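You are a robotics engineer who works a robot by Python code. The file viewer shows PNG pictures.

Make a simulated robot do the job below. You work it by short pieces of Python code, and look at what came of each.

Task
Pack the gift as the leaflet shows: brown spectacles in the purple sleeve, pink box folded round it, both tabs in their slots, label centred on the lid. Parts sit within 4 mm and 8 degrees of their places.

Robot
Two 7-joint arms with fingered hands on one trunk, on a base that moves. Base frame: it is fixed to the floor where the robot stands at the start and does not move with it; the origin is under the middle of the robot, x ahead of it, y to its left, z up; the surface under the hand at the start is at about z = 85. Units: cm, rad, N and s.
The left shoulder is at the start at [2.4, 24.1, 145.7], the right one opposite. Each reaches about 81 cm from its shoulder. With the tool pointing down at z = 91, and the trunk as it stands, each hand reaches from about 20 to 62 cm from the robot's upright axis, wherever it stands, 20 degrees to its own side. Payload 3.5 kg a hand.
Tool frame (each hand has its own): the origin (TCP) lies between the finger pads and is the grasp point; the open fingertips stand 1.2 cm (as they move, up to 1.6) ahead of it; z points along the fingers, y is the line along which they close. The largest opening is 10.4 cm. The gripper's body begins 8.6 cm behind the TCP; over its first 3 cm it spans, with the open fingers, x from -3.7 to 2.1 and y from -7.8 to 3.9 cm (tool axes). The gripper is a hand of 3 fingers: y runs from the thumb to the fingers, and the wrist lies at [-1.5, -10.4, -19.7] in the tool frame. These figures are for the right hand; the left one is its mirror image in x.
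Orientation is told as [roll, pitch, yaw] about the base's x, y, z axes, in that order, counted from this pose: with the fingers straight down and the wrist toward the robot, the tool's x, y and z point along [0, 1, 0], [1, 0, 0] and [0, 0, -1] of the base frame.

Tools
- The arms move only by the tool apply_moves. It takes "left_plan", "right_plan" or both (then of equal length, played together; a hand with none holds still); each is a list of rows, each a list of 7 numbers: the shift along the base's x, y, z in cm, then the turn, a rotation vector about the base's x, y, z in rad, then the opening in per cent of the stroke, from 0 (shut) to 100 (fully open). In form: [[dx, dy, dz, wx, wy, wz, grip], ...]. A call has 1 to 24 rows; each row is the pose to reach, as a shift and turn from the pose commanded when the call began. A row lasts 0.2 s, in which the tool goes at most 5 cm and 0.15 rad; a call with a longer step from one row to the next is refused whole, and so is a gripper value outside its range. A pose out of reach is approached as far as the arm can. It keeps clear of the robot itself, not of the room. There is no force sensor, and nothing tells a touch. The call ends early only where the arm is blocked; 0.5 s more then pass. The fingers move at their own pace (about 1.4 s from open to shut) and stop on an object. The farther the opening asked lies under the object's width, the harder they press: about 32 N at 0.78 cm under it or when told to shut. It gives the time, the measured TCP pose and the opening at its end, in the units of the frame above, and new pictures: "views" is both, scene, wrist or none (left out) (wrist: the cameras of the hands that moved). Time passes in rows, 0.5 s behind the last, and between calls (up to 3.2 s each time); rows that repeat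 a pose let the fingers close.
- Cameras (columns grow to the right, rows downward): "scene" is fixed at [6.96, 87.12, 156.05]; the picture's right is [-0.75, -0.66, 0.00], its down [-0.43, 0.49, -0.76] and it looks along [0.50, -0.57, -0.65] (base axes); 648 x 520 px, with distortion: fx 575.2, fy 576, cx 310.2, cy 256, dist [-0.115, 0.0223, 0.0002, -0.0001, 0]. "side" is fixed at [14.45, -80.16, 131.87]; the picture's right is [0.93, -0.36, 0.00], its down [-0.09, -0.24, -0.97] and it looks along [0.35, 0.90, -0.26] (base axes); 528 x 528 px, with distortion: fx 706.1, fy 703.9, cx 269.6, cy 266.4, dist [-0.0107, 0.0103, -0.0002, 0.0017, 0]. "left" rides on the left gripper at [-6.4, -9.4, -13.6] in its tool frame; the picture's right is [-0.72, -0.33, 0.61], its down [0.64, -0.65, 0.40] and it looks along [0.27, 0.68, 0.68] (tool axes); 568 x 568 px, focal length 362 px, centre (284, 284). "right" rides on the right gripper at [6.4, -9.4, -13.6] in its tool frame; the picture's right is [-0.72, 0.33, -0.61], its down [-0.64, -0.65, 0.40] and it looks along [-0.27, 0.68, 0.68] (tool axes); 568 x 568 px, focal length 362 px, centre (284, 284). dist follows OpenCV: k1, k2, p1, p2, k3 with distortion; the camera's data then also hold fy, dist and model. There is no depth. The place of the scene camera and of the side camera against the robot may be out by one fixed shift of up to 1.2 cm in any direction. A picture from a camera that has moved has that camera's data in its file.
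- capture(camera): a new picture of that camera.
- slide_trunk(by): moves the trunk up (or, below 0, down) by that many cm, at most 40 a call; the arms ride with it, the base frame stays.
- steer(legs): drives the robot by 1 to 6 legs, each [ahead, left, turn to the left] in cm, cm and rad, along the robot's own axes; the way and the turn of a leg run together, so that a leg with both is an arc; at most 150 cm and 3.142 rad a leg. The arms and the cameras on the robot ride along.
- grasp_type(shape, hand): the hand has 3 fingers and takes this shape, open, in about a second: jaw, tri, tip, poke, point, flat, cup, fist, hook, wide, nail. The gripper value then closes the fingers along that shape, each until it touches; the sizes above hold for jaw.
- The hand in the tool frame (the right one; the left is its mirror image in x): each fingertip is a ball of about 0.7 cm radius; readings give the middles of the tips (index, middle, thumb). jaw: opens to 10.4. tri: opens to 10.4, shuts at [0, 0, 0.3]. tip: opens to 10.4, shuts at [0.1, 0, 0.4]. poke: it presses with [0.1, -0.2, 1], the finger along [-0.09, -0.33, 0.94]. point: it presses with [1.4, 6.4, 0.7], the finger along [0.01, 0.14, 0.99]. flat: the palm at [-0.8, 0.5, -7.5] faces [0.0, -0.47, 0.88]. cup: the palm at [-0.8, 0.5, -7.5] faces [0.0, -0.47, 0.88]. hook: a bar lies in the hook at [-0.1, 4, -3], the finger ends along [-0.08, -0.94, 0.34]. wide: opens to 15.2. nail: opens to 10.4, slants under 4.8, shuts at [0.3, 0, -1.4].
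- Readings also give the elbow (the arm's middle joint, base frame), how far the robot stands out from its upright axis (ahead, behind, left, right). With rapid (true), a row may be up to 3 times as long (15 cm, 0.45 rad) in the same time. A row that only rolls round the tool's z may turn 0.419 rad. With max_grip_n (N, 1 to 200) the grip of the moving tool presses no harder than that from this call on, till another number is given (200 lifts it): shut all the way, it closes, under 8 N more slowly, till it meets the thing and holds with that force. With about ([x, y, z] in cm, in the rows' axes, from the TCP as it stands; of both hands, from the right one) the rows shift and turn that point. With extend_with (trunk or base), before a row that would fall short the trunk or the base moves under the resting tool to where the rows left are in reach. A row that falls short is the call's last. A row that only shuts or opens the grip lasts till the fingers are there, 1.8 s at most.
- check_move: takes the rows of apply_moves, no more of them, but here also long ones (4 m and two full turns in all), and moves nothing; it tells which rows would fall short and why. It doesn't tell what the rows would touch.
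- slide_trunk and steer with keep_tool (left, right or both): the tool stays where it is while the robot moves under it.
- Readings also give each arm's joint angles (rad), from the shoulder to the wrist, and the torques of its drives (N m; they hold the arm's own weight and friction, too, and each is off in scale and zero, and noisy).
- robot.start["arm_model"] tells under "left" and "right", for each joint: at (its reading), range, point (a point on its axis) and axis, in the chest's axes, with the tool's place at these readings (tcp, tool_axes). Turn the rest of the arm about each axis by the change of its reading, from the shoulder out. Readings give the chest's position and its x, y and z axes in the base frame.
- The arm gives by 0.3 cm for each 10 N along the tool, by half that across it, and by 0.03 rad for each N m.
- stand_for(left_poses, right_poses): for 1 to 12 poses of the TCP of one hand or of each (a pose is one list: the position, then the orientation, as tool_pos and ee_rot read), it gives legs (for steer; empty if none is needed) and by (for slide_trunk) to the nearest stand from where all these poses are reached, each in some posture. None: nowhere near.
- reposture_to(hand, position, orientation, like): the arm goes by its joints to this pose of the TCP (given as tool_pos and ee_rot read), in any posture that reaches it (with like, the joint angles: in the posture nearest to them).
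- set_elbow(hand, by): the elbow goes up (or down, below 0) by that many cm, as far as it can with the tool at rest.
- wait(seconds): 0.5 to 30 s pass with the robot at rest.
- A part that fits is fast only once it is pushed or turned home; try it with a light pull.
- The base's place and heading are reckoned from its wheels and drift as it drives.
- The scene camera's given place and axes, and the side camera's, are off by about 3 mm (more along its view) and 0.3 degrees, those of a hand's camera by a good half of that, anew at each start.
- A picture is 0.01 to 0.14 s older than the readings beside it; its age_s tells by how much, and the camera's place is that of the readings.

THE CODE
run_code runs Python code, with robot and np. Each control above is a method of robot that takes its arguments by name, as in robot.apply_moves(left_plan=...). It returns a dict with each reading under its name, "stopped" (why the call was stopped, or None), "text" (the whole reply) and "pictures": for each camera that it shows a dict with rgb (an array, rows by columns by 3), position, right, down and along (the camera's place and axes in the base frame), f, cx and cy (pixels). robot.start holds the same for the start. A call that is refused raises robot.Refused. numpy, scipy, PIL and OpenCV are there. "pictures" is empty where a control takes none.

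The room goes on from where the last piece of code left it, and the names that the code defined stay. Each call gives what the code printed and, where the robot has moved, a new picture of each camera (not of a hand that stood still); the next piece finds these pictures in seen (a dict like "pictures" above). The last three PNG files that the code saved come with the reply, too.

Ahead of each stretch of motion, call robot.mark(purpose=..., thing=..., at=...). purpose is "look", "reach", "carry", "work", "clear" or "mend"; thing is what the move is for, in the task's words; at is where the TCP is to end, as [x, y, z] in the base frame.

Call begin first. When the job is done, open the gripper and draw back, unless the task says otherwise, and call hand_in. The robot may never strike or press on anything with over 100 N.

Request:
begin()

```text
The code runs in /workdir/runs/start0.
t: 0.0
left_tool_pos: [25.18, 36.17, 109.99]
left_ee_rot: [-0.003, 0.0, -0.001]
left_gripper_width: 10.36
left_shape: jaw
left_fingertips: [[-0.6, 5.8, 0.27], [1.11, 5.87, 0.36], [0.03, -5.89, 0.19]]
left_joint angles: [-0.684, 0.463, 0.48, 2.484, 0.611, -1.225, 0.106]
left_joint torques: [-0.7, 4.37, 2.14, 3.71, 0.0, 0.94, 0.01]
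left_elbow: [-12.57, 38.76, 123.97]
right_tool_pos: [47.39, 0.53, 117.67]
right_ee_rot: [-0.001, 0.001, 0.0]
right_gripper_width: 10.39
right_shape: jaw
right_fingertips: [[0.59, 5.78, 0.3], [-1.12, 5.9, 0.45], [0.0, -5.85, 0.15]]
right_joint angles: [1.265, 0.234, -1.477, 1.717, -2.515, 1.552, -1.696]
right_joint torques: [13.72, -0.58, 6.29, 1.76, -0.45, -0.19, 0.08]
right_elbow: [30.89, -28.24, 136.34]
trunk travel left (down, up): [-55.1, 20.3]
robot x, y, heading: [-0.19, 0.16, -0.005]
stands out: [54.9, 24.0, 45.8, 33.6]
chest position: [0.36, 0.07, 145.66]
chest axes: [[0.9999, 0.0, -0.0117], [0.0, 1.0, 0.0], [0.0117, 0.0, 0.9999]]
at 0 s; pictures: scene, right, left, side
```

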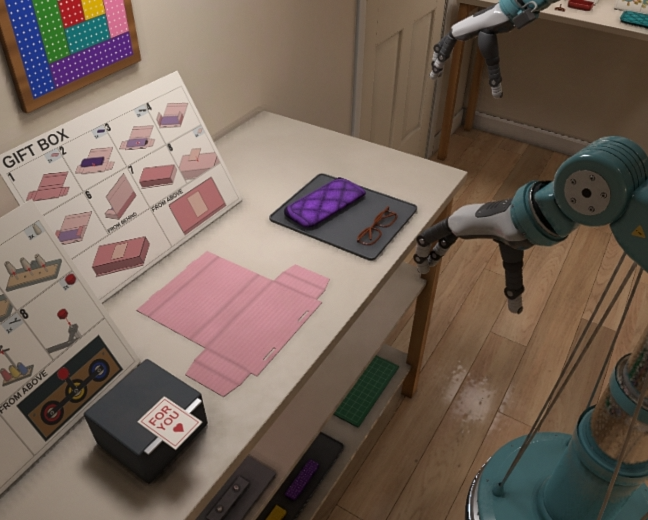

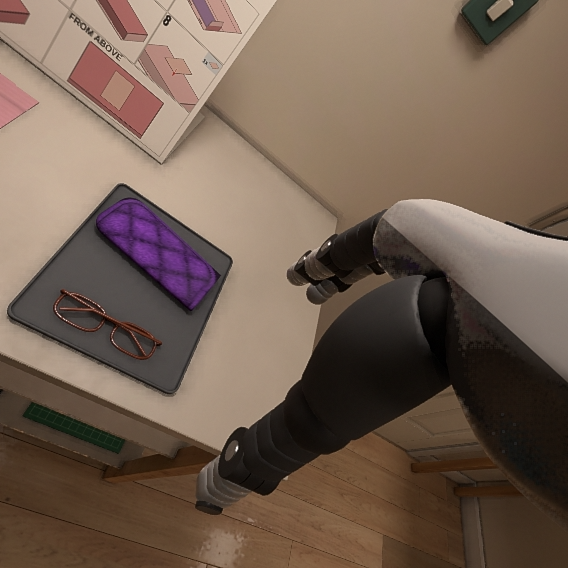

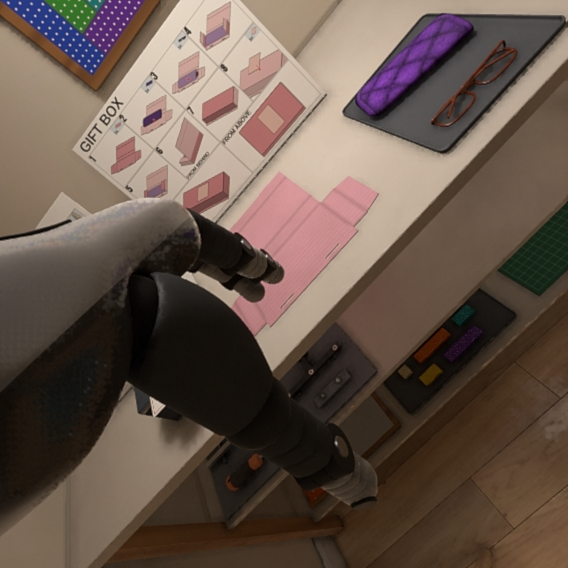

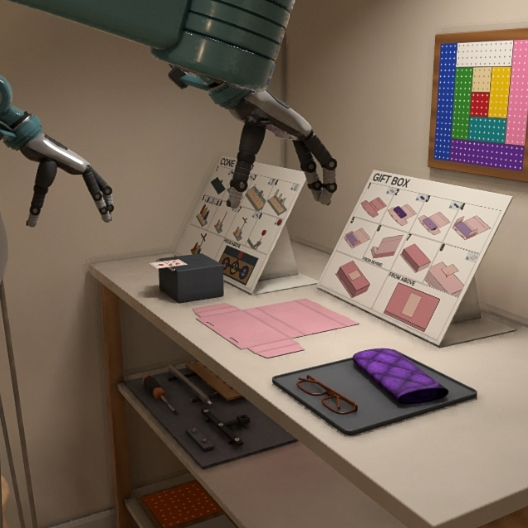

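```python
import numpy as np, cv2, json
from PIL import Image
S=robot.start
print(S.keys())
for k,v in S['pictures'].items():
    print(k,{a:(b if a!='rgb' else b.shape) for a,b in v.items()})
print(S['arm_model'])
P=S['pictures']
def crop(img,x0,y0,x1,y1,s,name):
    c=cv2.resize(img[y0:y1,x0:x1],None,fx=s,fy=s,interpolation=cv2.INTER_CUBIC)
    Image.fromarray(c).save(name)
crop(P['scene']['rgb'],0,60,260,310,4,'a.png')
crop(P['side']['rgb'],310,160,528,350,5,'b.png')
crop(P['left']['rgb'],60,0,340,240,4,'c.png')
```

```text
dict_keys(['stopped', 'text', 't', 'left_tool_pos', 'left_ee_rot', 'left_gripper_width', 'left_shape', 'left_fingertips', 'left_joint angles', 'left_joint torques', 'left_elbow', 'right_tool_pos', 'right_ee_rot', 'right_gripper_width', 'right_shape', 'right_fingertips', 'right_joint angles', 'right_joint torques', 'right_elbow', 'trunk travel left (down, up)', 'robot x, y, heading', 'stands out', 'chest position', 'chest axes', 'pictures', 'arm_model'])
scene {'position': array([  6.96,  87.12, 156.05]), 'right': array([-0.7516, -0.6597,  0.    ]), 'down': array([-0.4262,  0.4856, -0.7632]), 'along': array([ 0.5035, -0.5736, -0.6461]), 'f': 575.2, 'cx': 310.2, 'cy': 256.0, 'fy': 576.0, 'dist': array([-1.15e-01,  2.23e-02,  2.00e-04, -1.00e-04,  0.00e+00]), 'model': 'radial', 'age_s': 0.101, 'rgb': (520, 648, 3)}
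right {'position': array([ 37.83,   6.77, 131.18]), 'right': array([ 0.3258, -0.7192,  0.6136]), 'down': array([-0.6531, -0.6405, -0.4038]), 'along': array([ 0.6834, -0.2693, -0.6785]), 'f': 362.0, 'cx': 284.0, 'cy': 284.0, 'age_s': 0.124, 'rgb': (568, 568, 3)}
left {'position': array([ 15.69,  29.69, 123.68]), 'right': array([-0.3257, -0.7195, -0.6134]), 'down': array([-0.6526,  0.6405, -0.4048]), 'along': array([ 0.6842,  0.2684, -0.6781]), 'f': 362.0, 'cx': 284.0, 'cy': 284.0, 'age_s': 0.116, 'rgb': (568, 568, 3)}
side {'position': array([ 14.45, -80.16, 131.87]), 'right': array([ 0.9318, -0.363 ,  0.    ]), 'down': array([-0.0947, -0.243 , -0.9654]), 'along': array([ 0.3505,  0.8995, -0.2608]), 'f': 706.1, 'cx': 269.6, 'cy': 266.4, 'fy': 703.9, 'dist': array([-0.0107,  0.0103, -0.0002,  0.0017,  0.    ]), 'model': 'radial', 'age_s': 0.108, 'rgb': (528, 528, 3)}
{'left': {'at': [-0.68452, 0.46269, 0.48066, 2.48325, 0.61156, -1.2247, 0.10647], 'range': [[-1.15192, 2.96706], [-0.40143, 2.56563], [-2.56563, 2.56563], [0.03491, 2.51327], [-2.86234, 2.86234], [-2.00713, 2.00713], [-3.00197, 3.00197]], 'point': [[2.0, 17.35, 0.0], [2.0, 24.05, 0.0], [-3.12, 28.09, -6.27], [-12.72, 38.7, -22.06], [-3.41, 39.54, -21.49], [14.53, 37.65, -15.75], [17.89, 37.65, -20.1]], 'axis': [[0.0, -1.0, 0.0], [0.7747, 0.0, -0.6324], [0.5659, -0.4464, 0.6932], [0.1079, -0.7934, -0.599], [-0.9477, 0.1, -0.3032], [-0.0841, -0.9943, -0.0649], [-0.6111, 0.0, 0.7915]], 'slides': [False, False, False, False, False, False, False], 'tcp': [25.2, 36.13, -35.35], 'tool_axes': [[0.0, 1.0, -0.0001], [0.9999, 0.0, 0.0117], [0.0117, -0.0001, -0.9999]]}, 'right': {'at': [1.26467, 0.2344, -1.47725, 1.71723, -2.51537, 1.55247, -1.69646], 'range': [[-1.15192, 2.96706], [-0.40143, 2.56563], [-2.56563, 2.56563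], [0.03491, 2.51327], [-2.86234, 2.86234], [-2.00713, 2.00713], [-3.00197, 3.00197]], 'point': [[2.0, -17.35, 0.0], [2.0, -24.05, 0.0], [10.39, -26.15, -2.65], [30.69, -28.28, -8.78], [34.41, -19.69, -9.05], [36.51, -0.92, -7.88], [39.87, -0.92, -12.23]], 'axis': [[0.0, -1.0, 0.0], [-0.3013, 0.0, -0.9535], [0.9274, -0.2323, -0.293], [0.2793, -0.0909, 0.9559], [0.1107, 0.9919, 0.062], [-0.7853, 0.1255, -0.6063], [0.6111, -0.0002, -0.7916]], 'slides': [False, False, False, False, False, False, False], 'tcp': [47.18, 0.59, -27.48], 'tool_axes': [[0.0003, 1.0, 0.0], [0.9999, -0.0003, 0.0117], [0.0117, 0.0, -0.9999]]}}
at 0 s; pictures: a.png, b.png, c.png
```

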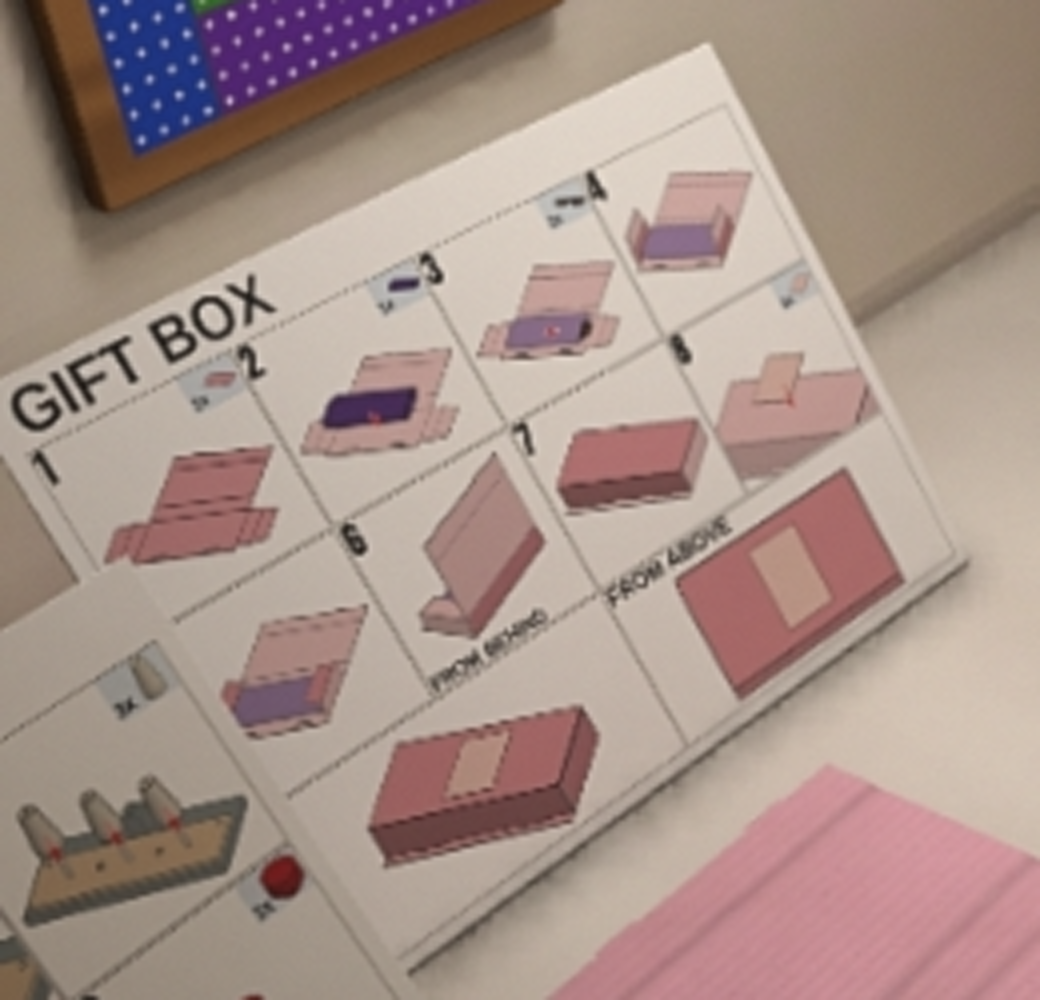

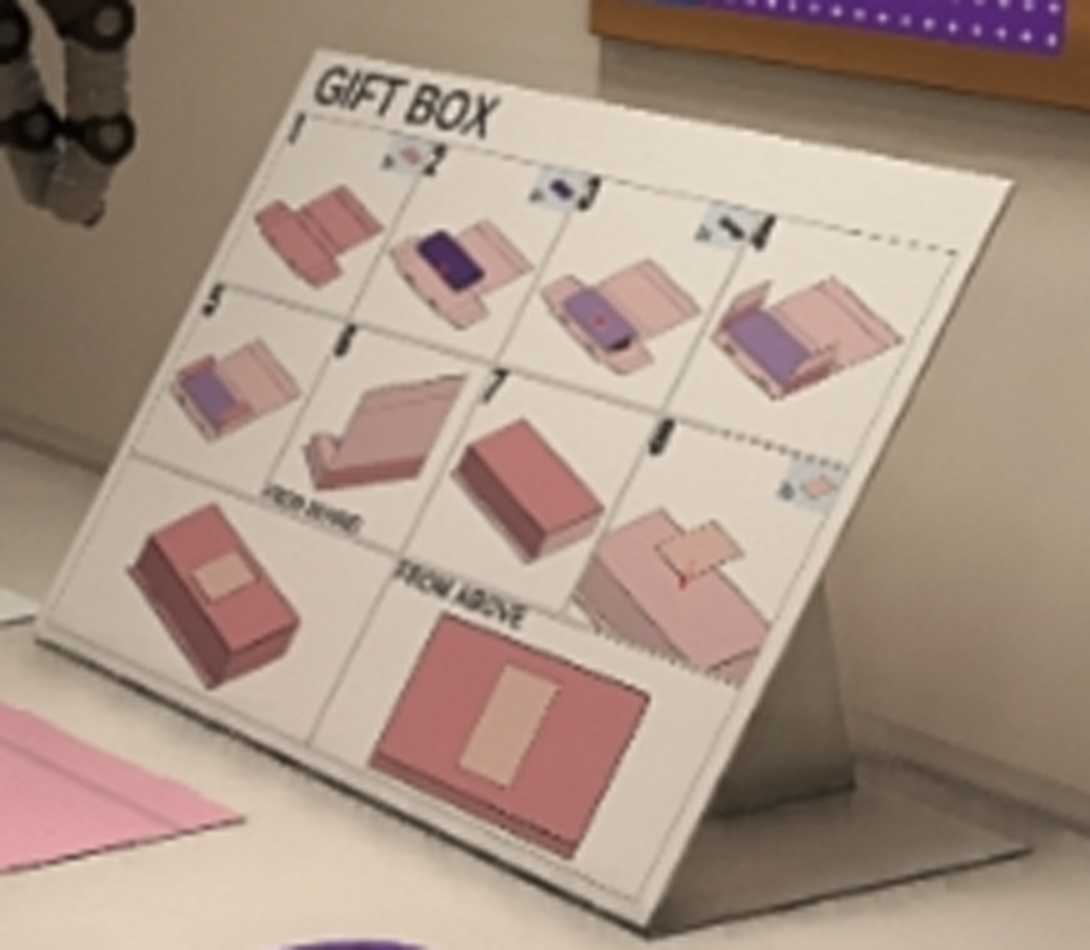

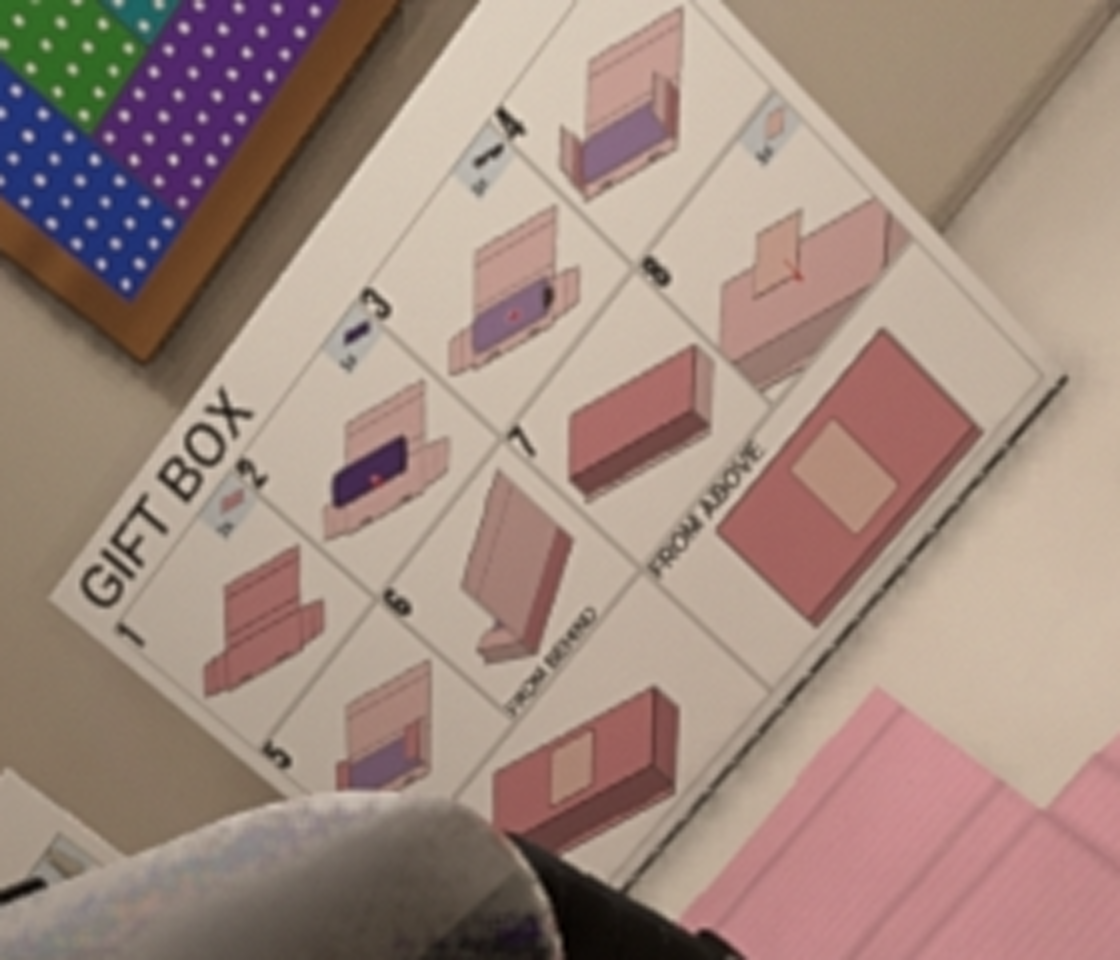

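```python
import time
def proj(c,X):
    X=np.asarray(X,float); d=X-np.asarray(c['position'])
    x=d@np.asarray(c['right']); y=d@np.asarray(c['down']); z=d@np.asarray(c['along'])
    x=x/z;y=y/z
    if 'dist' in c and c['dist'] is not None:
        k1,k2,p1,p2,k3=c['dist']; r2=x*x+y*y; g=1+k1*r2+k2*r2*r2+k3*r2**3
        x,y=x*g+2*p1*x*y+p2*(r2+2*x*x), y*g+p1*(r2+2*y*y)+2*p2*x*y
    return np.stack([c['f']*x+c['cx'], c.get('fy',c['f'])*y+c['cy']],-1)
def ray(c,u,v):
    K=np.array([[c['f'],0,c['cx']],[0,c.get('fy',c['f']),c['cy']],[0,0,1.]])
    p=cv2.undistortPointsIter(np.array([[[u,v]]],float),K,np.asarray(c.get('dist',np.zeros(5)),float),None,None,(3,50,1e-9))[0,0]
    d=p[0]*np.asarray(c['right'])+p[1]*np.asarray(c['down'])+np.asarray(c['along'])
    return np.asarray(c['position'],float),d/np.linalg.norm(d)
def onz(c,u,v,z):
    o,d=ray(c,u,v); return o+d*(z-o[2])/d[2]
def tri(*obs):
    A=np.zeros((3,3));b=np.zeros(3);R=[]
    for c,u,v in obs:
        o,d=ray(c,u,v);M=np.eye(3)-np.outer(d,d);A+=M;b+=M@o;R.append((o,M))
    X=np.linalg.solve(A,b)
    return X,[round(float(np.linalg.norm(M@(X-o))),2) for o,M in R]
def ortho(c,x0,x1,y0,y1,z,s=20,grid=5):
    # picture: up = +x, left = +y
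    xs=np.arange(x1,x0,-1/s); ys=np.arange(y1,y0,-1/s)
    X,Y=np.meshgrid(xs,ys,indexing='ij')
    uv=proj(c,np.stack([X,Y,np.full_like(X,z)],-1)).astype(np.float32)
    im=cv2.remap(c['rgb'],uv[...,0],uv[...,1],cv2.INTER_CUBIC)
    im=np.ascontiguousarray(im)
    if grid:
        for x in np.arange(np.ceil(x0/grid)*grid,x1,grid):
            r=int(round((x1-x)*s)); cv2.line(im,(0,r),(12,r),(255,255,0),1); cv2.putText(im,'%g'%x,(14,r+4),0,0.4,(255,255,0),1)
            for y in np.arange(np.ceil(y0/grid)*grid,y1,grid):
                q=int(round((y1-y)*s)); cv2.drawMarker(im,(q,r),(0,255,255),cv2.MARKER_CROSS,5,1)
        for y in np.arange(np.ceil(y0/grid)*grid,y1,grid):
            q=int(round((y1-y)*s)); cv2.line(im,(q,0),(q,12),(255,255,0),1); cv2.putText(im,'%g'%y,(q-8,24),0,0.4,(255,255,0),1)
    return im
def save(im,n): Image.fromarray(im).save(n)
def avg(cam,n=6):
    L=[robot.capture(camera=cam)['pictures'][cam] for i in range(n)]
    c=dict(L[-1]); c['rgb']=np.mean([l['rgb'] for l in L],0).round().astype(np.uint8); return c
C0={k:avg(k,6) for k in ['scene','side','left','right']}
r=robot.capture(camera='scene'); print(r['text'])
for k,n in [('scene','a'),('left','b'),('right','c')]:
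    save(ortho(C0[k],35,80,0,75,85,14),n+'.png')
```

```text
taken
at 0 s; pictures: a.png, b.png, c.png
```

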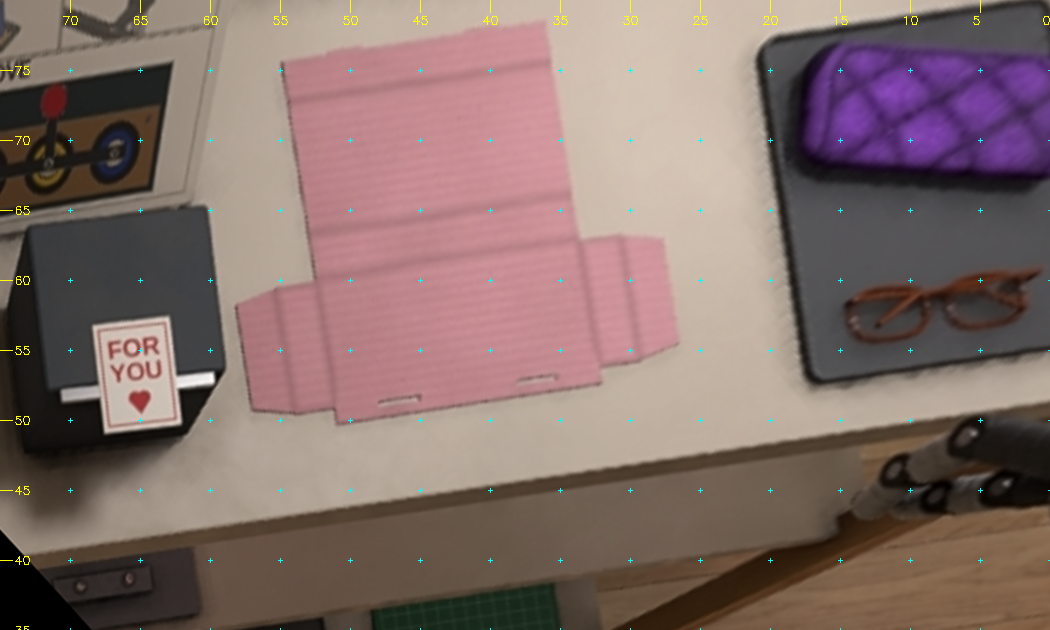

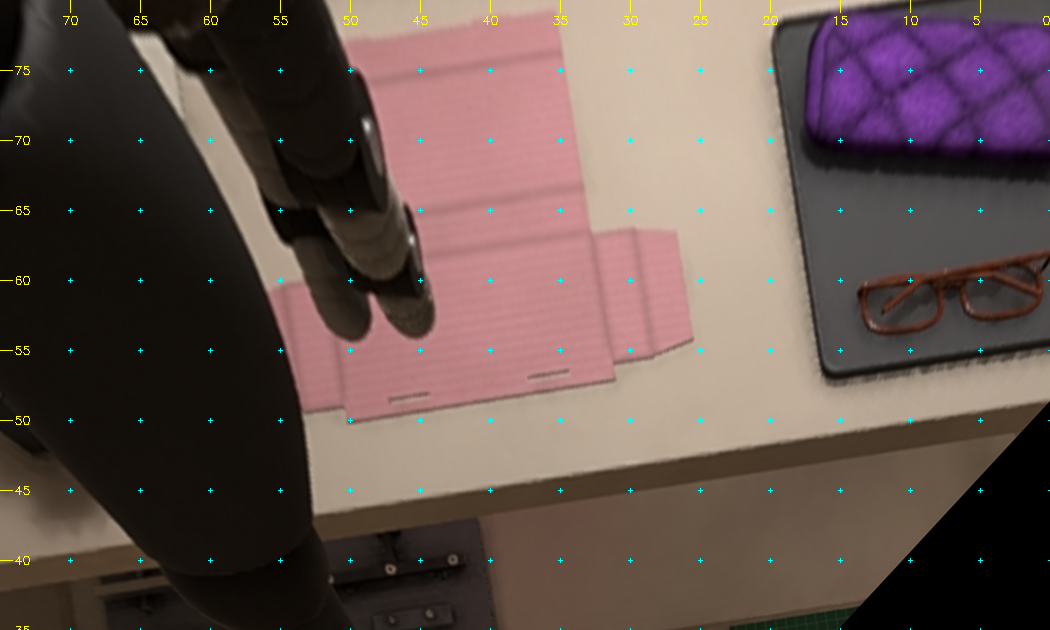

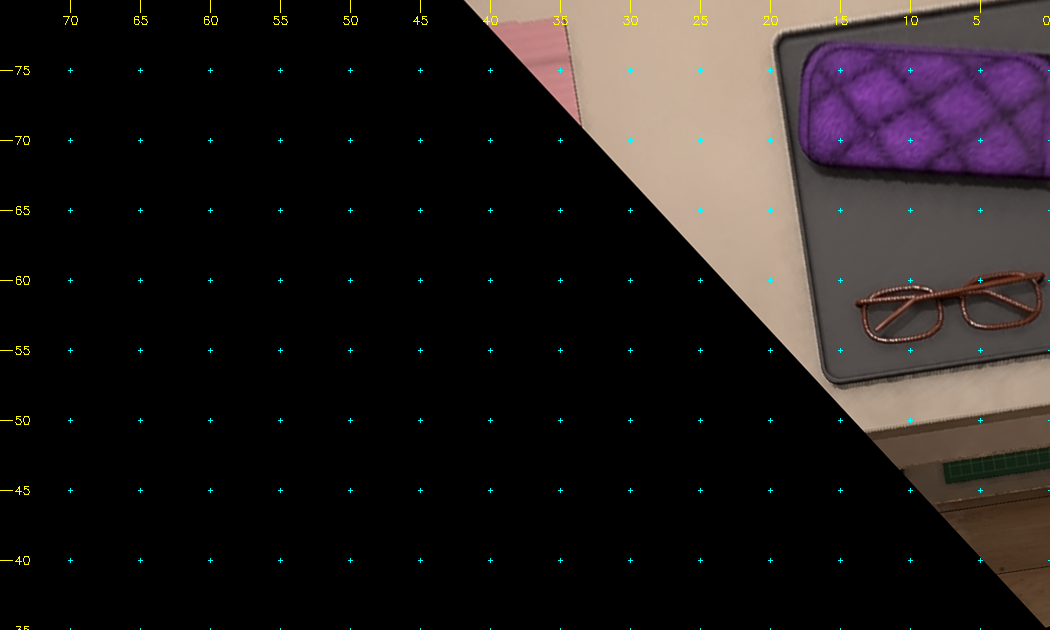

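```python
crop(C0['right']['rgb'],0,170,250,410,4.5,'a.png')
crop(C0['side']['rgb'],260,330,490,445,5,'b.png')
crop(C0['scene']['rgb'],255,160,430,275,6,'c.png')
```

```text
at 0 s; pictures: a.png, b.png, c.png
```

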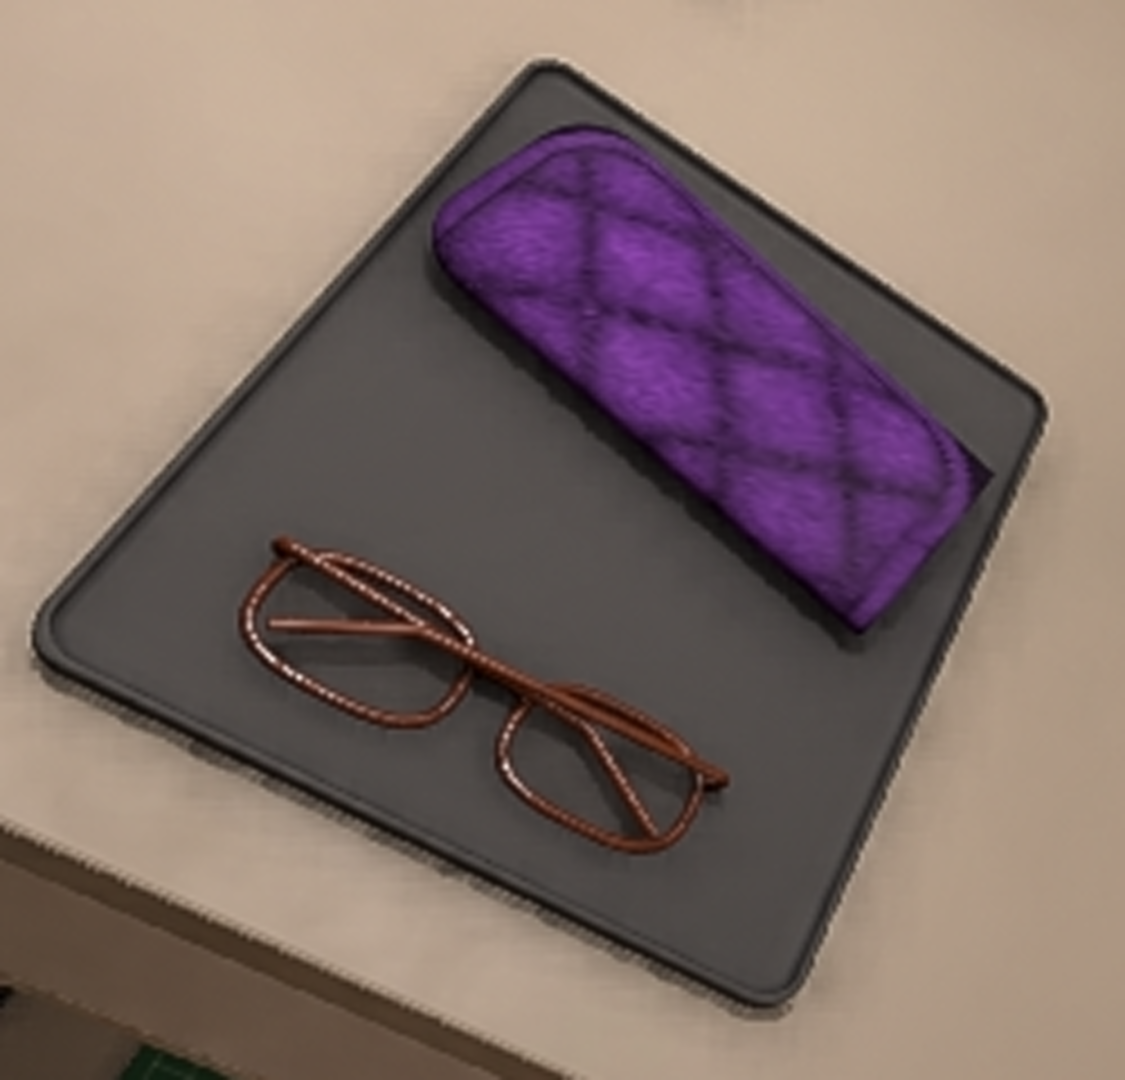

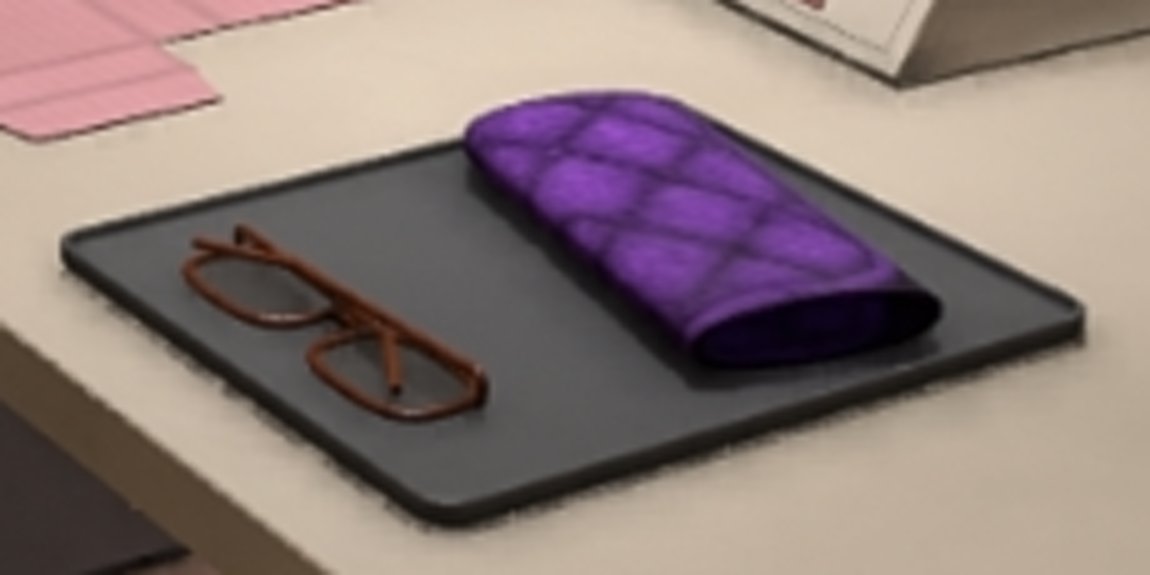

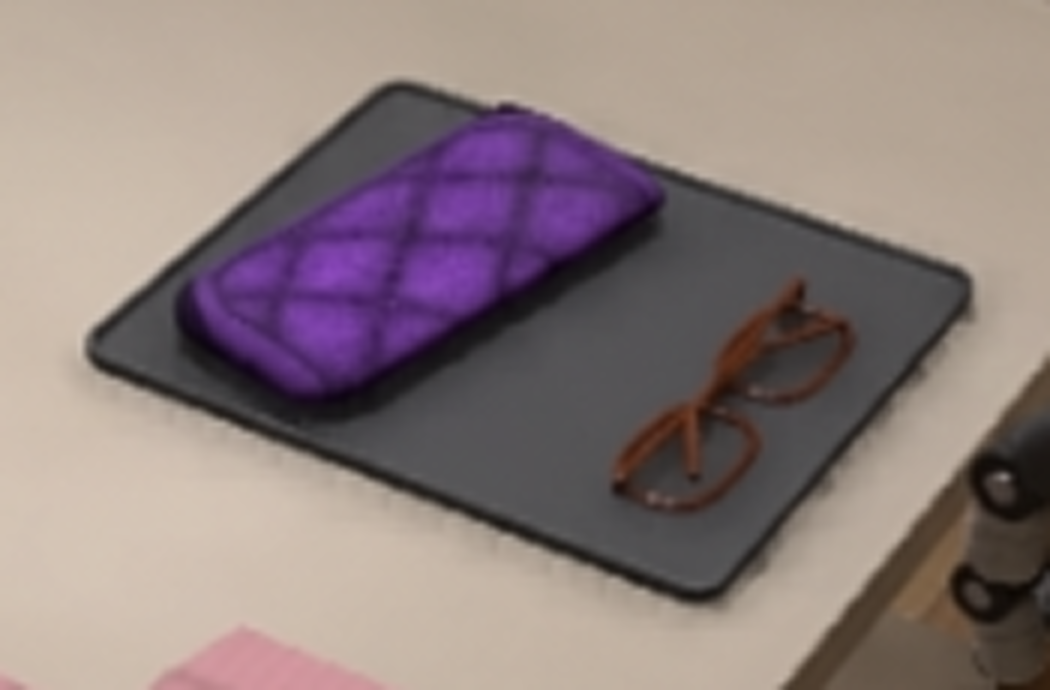

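```python
crop(C0['side']['rgb'],130,235,370,370,5,'a.png')
crop(C0['scene']['rgb'],70,235,345,500,4,'b.png')
crop(C0['left']['rgb'],335,0,568,165,5,'c.png')
```

```text
at 0 s; pictures: a.png, b.png, c.png
```

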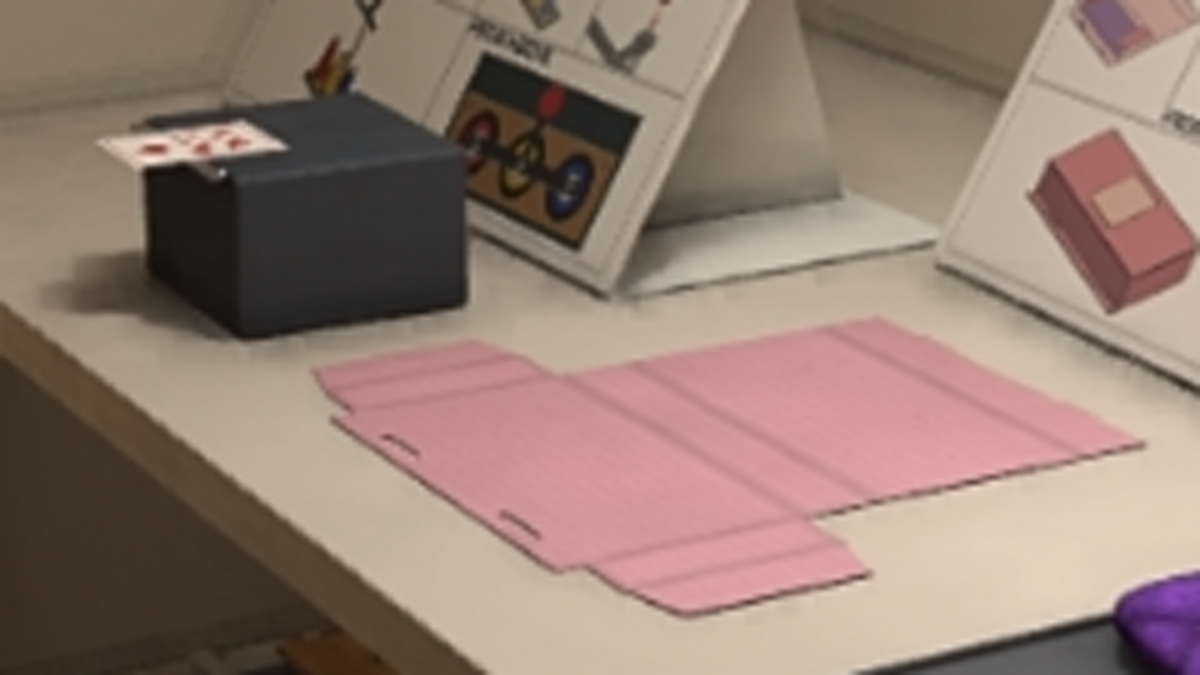

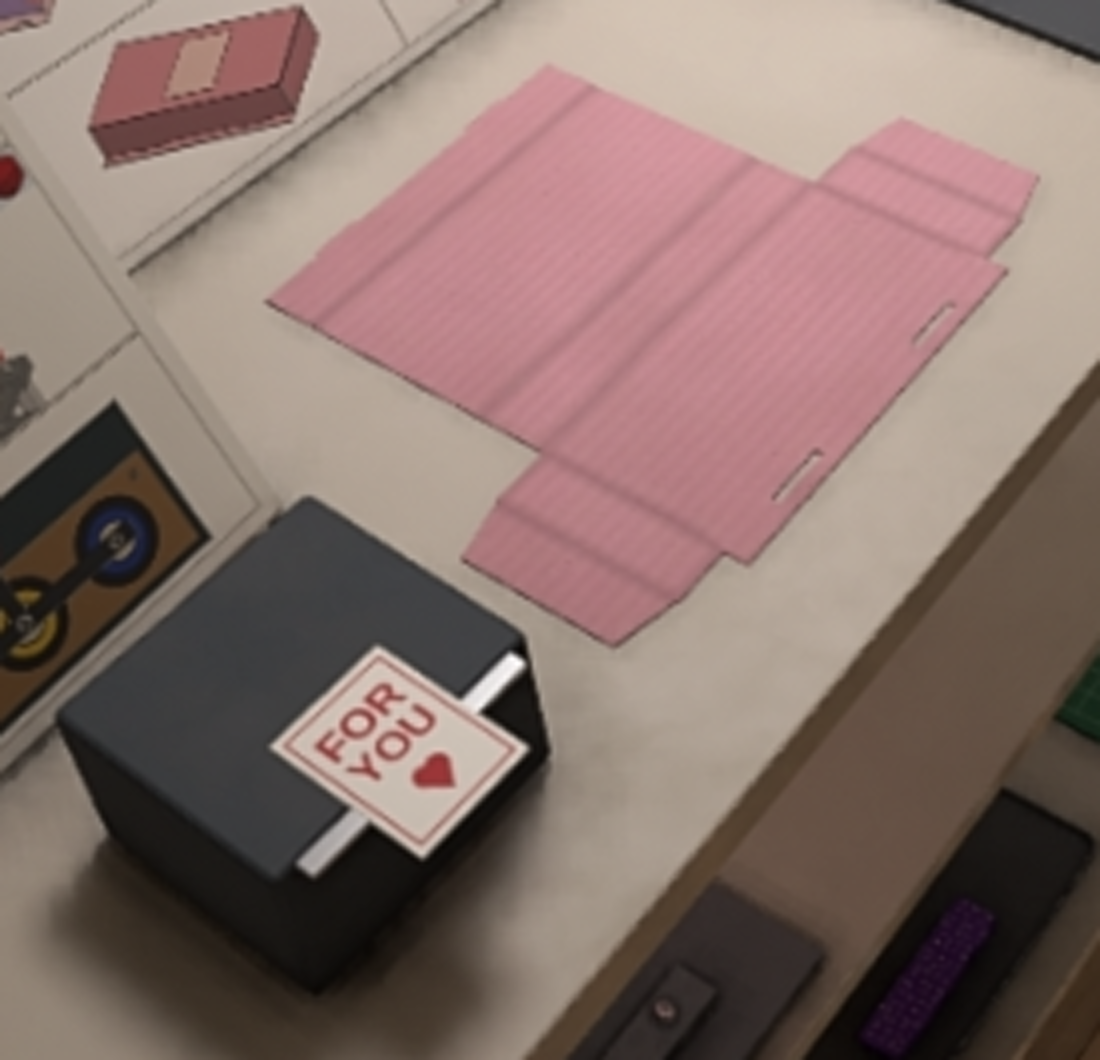

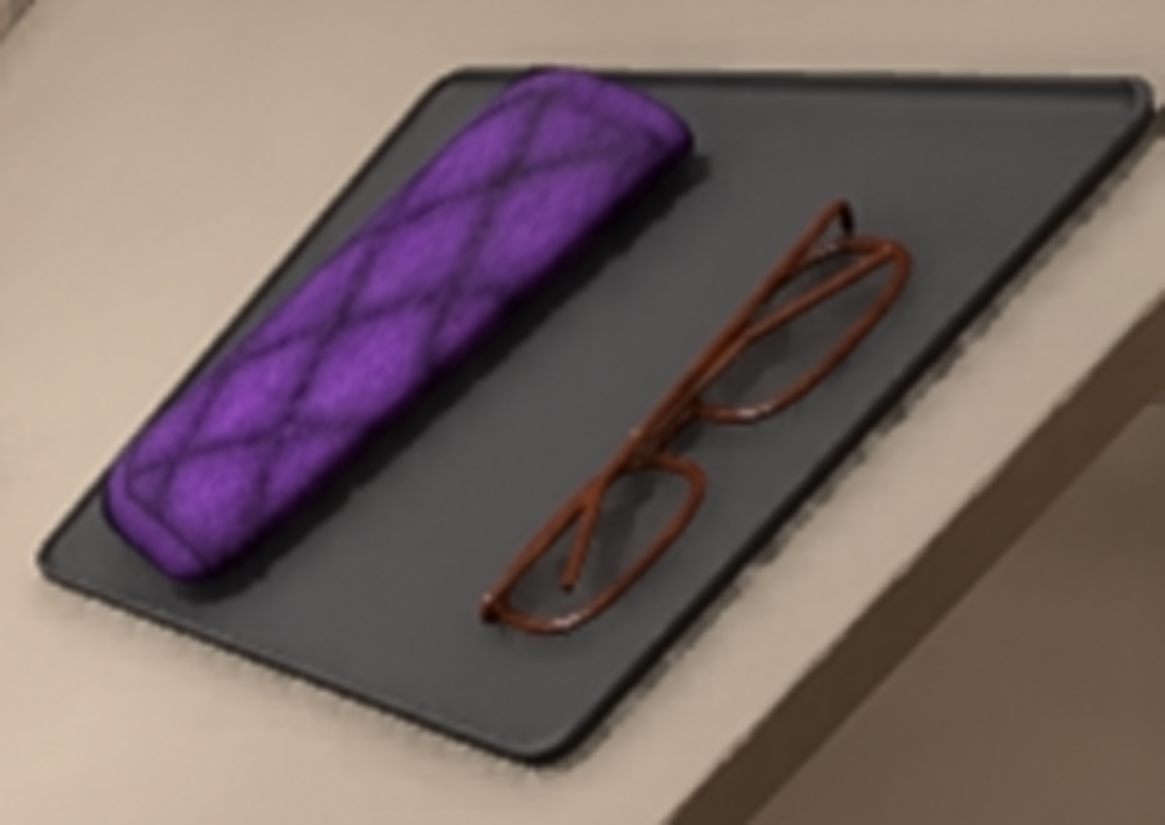

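```python
def rect(c,pts,W=1400,H=1000):
    K=np.array([[c['f'],0,c['cx']],[0,c.get('fy',c['f']),c['cy']],[0,0,1.]])
    X=np.array(pts)
    u,v=np.meshgrid(np.linspace(-.02,1.02,W),np.linspace(-.02,1.02,H))
    Q=X[0]+u[...,None]*(X[1]-X[0])+v[...,None]*(X[2]-X[0])
    uv=proj(c,Q).astype(np.float32)
    return cv2.remap(c['rgb'],uv[...,0],uv[...,1],cv2.INTER_LANCZOS4)
TR=tri((C0['scene'],177.3,70.8),(C0['side'],513,196));BR=tri((C0['scene'],242,201),(C0['side'],439.5,346.5),(C0['left'],326.5,94.3),(C0['right'],162,163))
TL=tri((C0['side'],373.5,170),(C0['left'],72.5,149))
print(TR,BR,TL)
BL=TL[0]+BR[0]-TR[0]
for k,n in [('scene','a'),('left','b'),('side','c')]:
    save(rect(C0[k],[TL[0],TR[0],BL]),n+'.png')
```

```text
(array([100.72203577,  21.11312433, 110.91131107]), [0.15, 0.15]) (array([86.25675954, 18.9307161 , 84.87428605]), [0.66, 0.49, 0.35, 0.72]) (array([ 95.19774757,  61.68152004, 111.40033515]), [0.27, 0.27])
at 0 s; pictures: a.png, b.png, c.png
```

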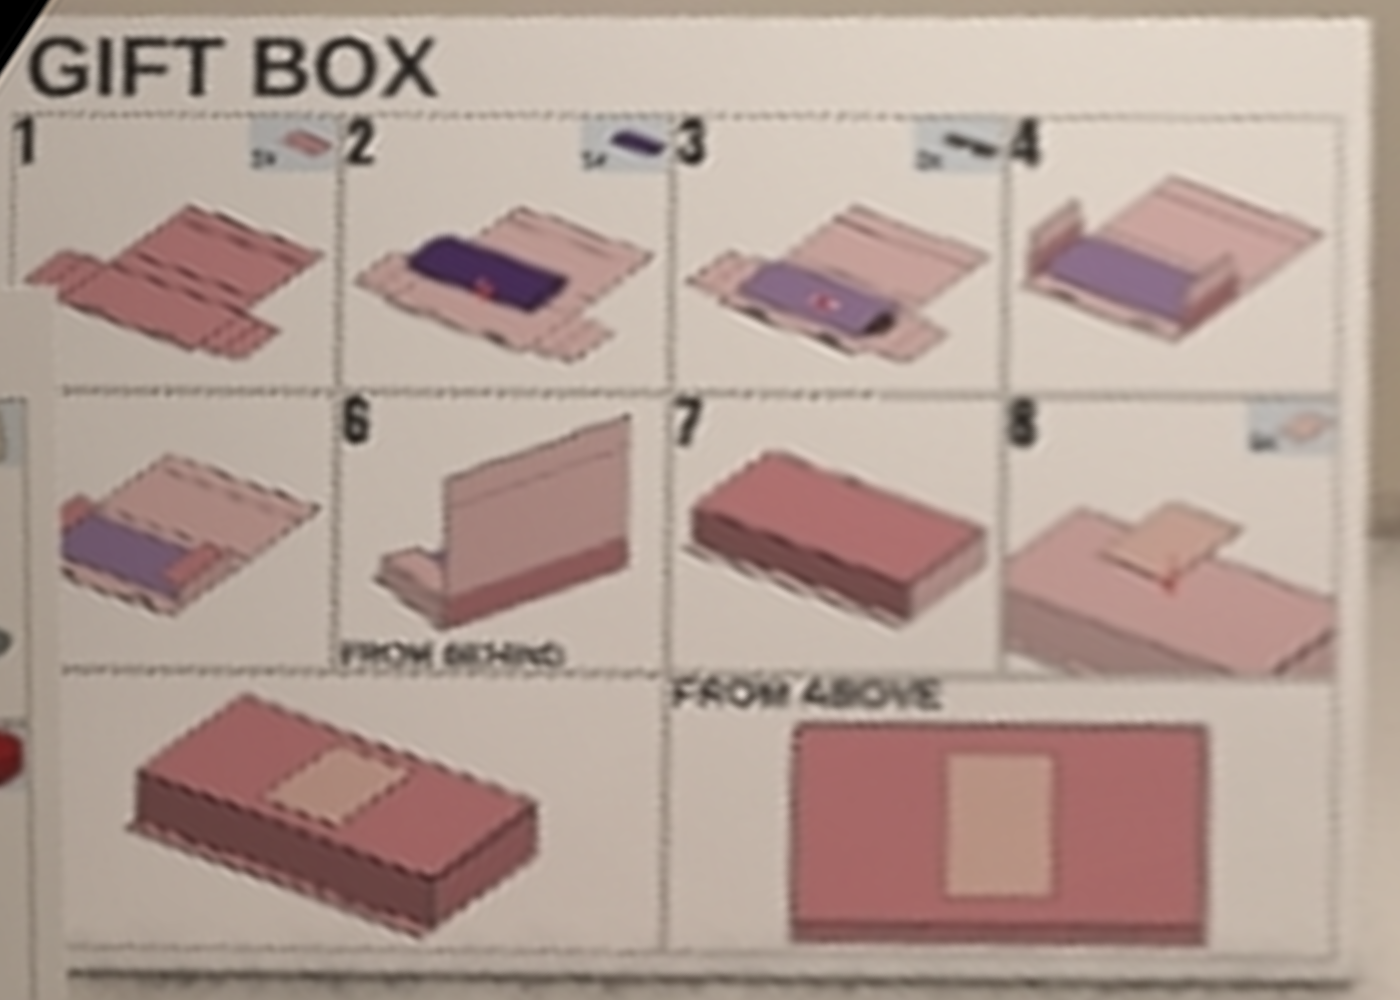

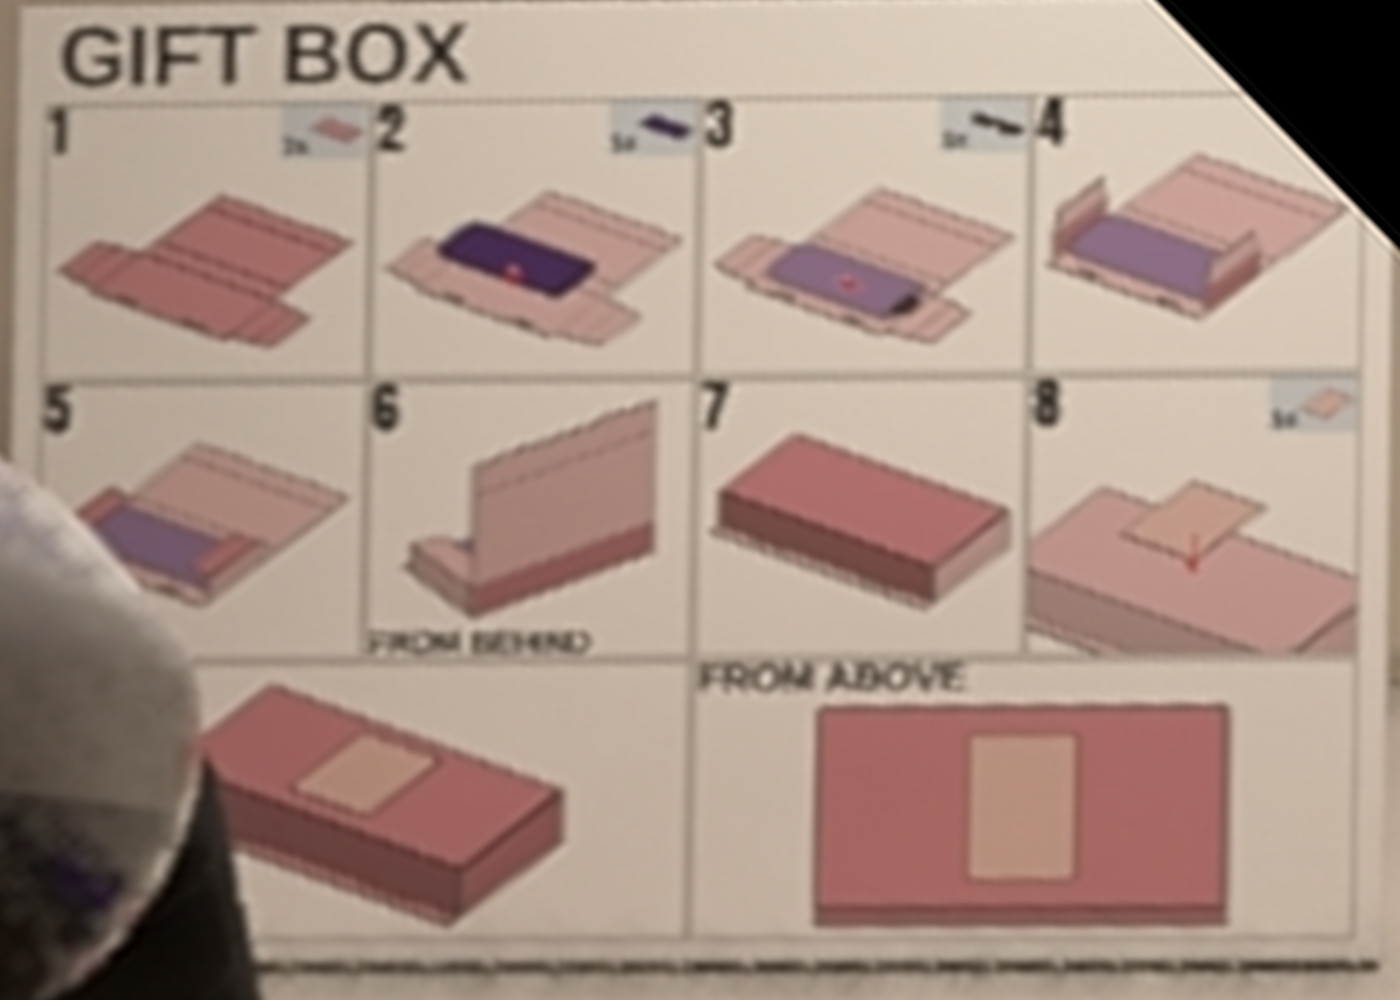

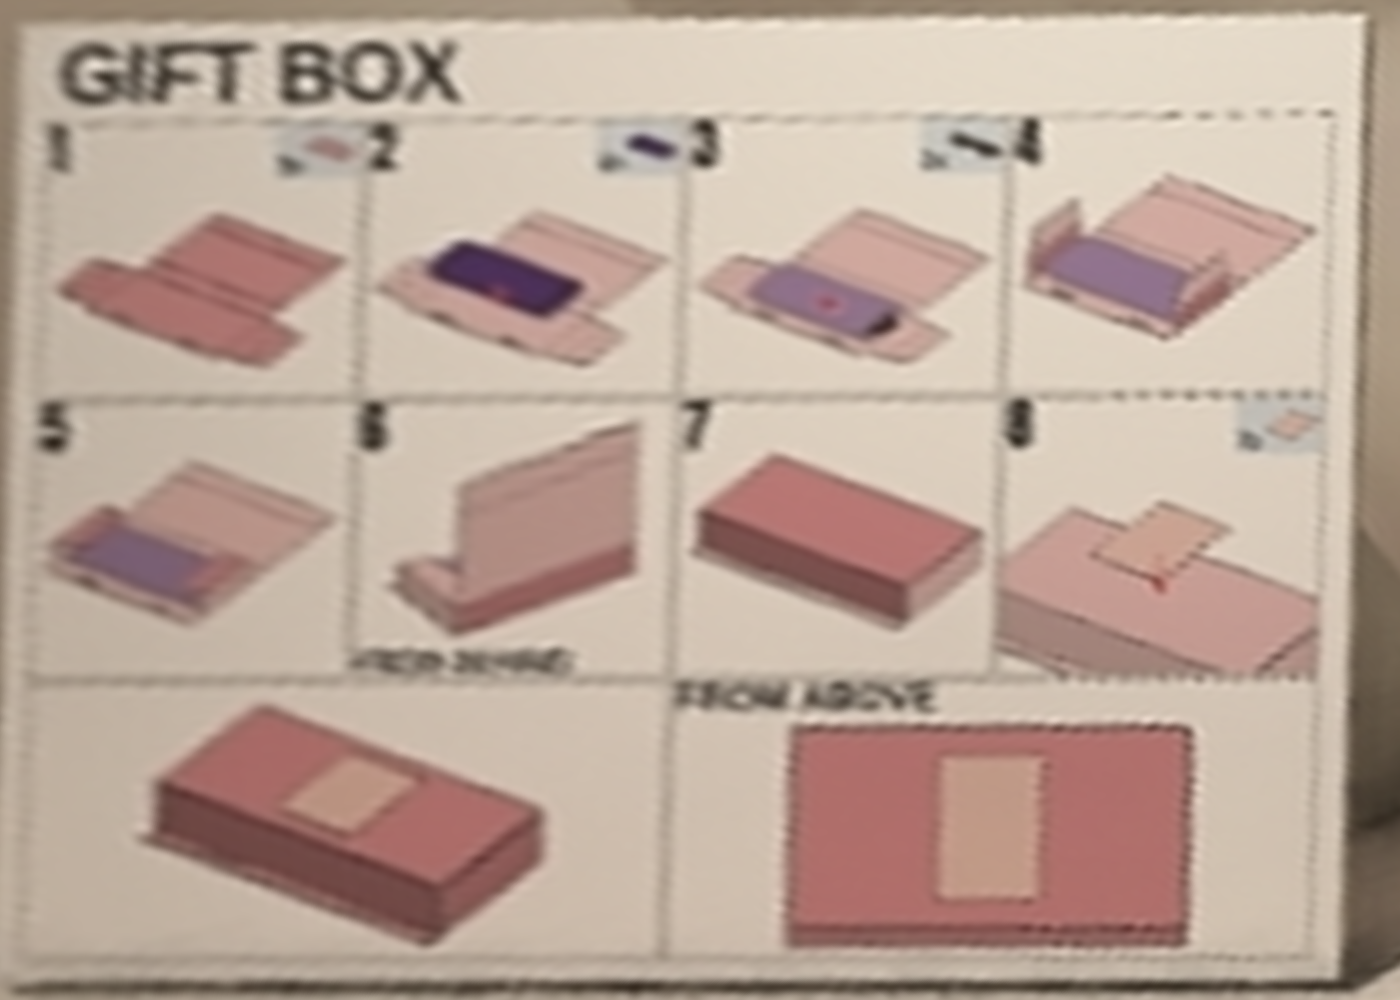

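```python
def orthoF(c,O,ang,u0,u1,v0,v1,z,s=30,grid=2):
    eu=np.array([np.cos(ang),np.sin(ang),0]);ev=np.array([-np.sin(ang),np.cos(ang),0])
    us=u1-np.arange(int((u1-u0)*s))/s; vs=v1-np.arange(int((v1-v0)*s))/s
    U,V=np.meshgrid(us,vs,indexing='ij')
    Q=np.array([O[0],O[1],z])+U[...,None]*eu+V[...,None]*ev
    uv=proj(c,Q).astype(np.float32)
    im=np.ascontiguousarray(cv2.remap(c['rgb'],uv[...,0],uv[...,1],cv2.INTER_CUBIC))
    if grid:
        for x in np.arange(np.ceil(u0/grid)*grid,u1,grid):
            r=int(round((u1-x)*s)); cv2.putText(im,'%g'%x,(2,r+4),0,0.4,(0,90,255),1)
            for y in np.arange(np.ceil(v0/grid)*grid,v1,grid):
                q=int(round((v1-y)*s)); cv2.drawMarker(im,(q,r),(0,200,255),cv2.MARKER_CROSS,5,1)
        for y in np.arange(np.ceil(v0/grid)*grid,v1,grid):
            q=int(round((v1-y)*s)); cv2.putText(im,'%g'%y,(q-8,12),0,0.4,(0,90,255),1)
    return im
for k,n in [('scene','a'),('left','b'),('side','c')]:
    save(orthoF(C0[k],(0,0),0.148,52,86,15,52,85.1,30),n+'.png')
```

```text
at 0 s; pictures: a.png, b.png, c.png
```

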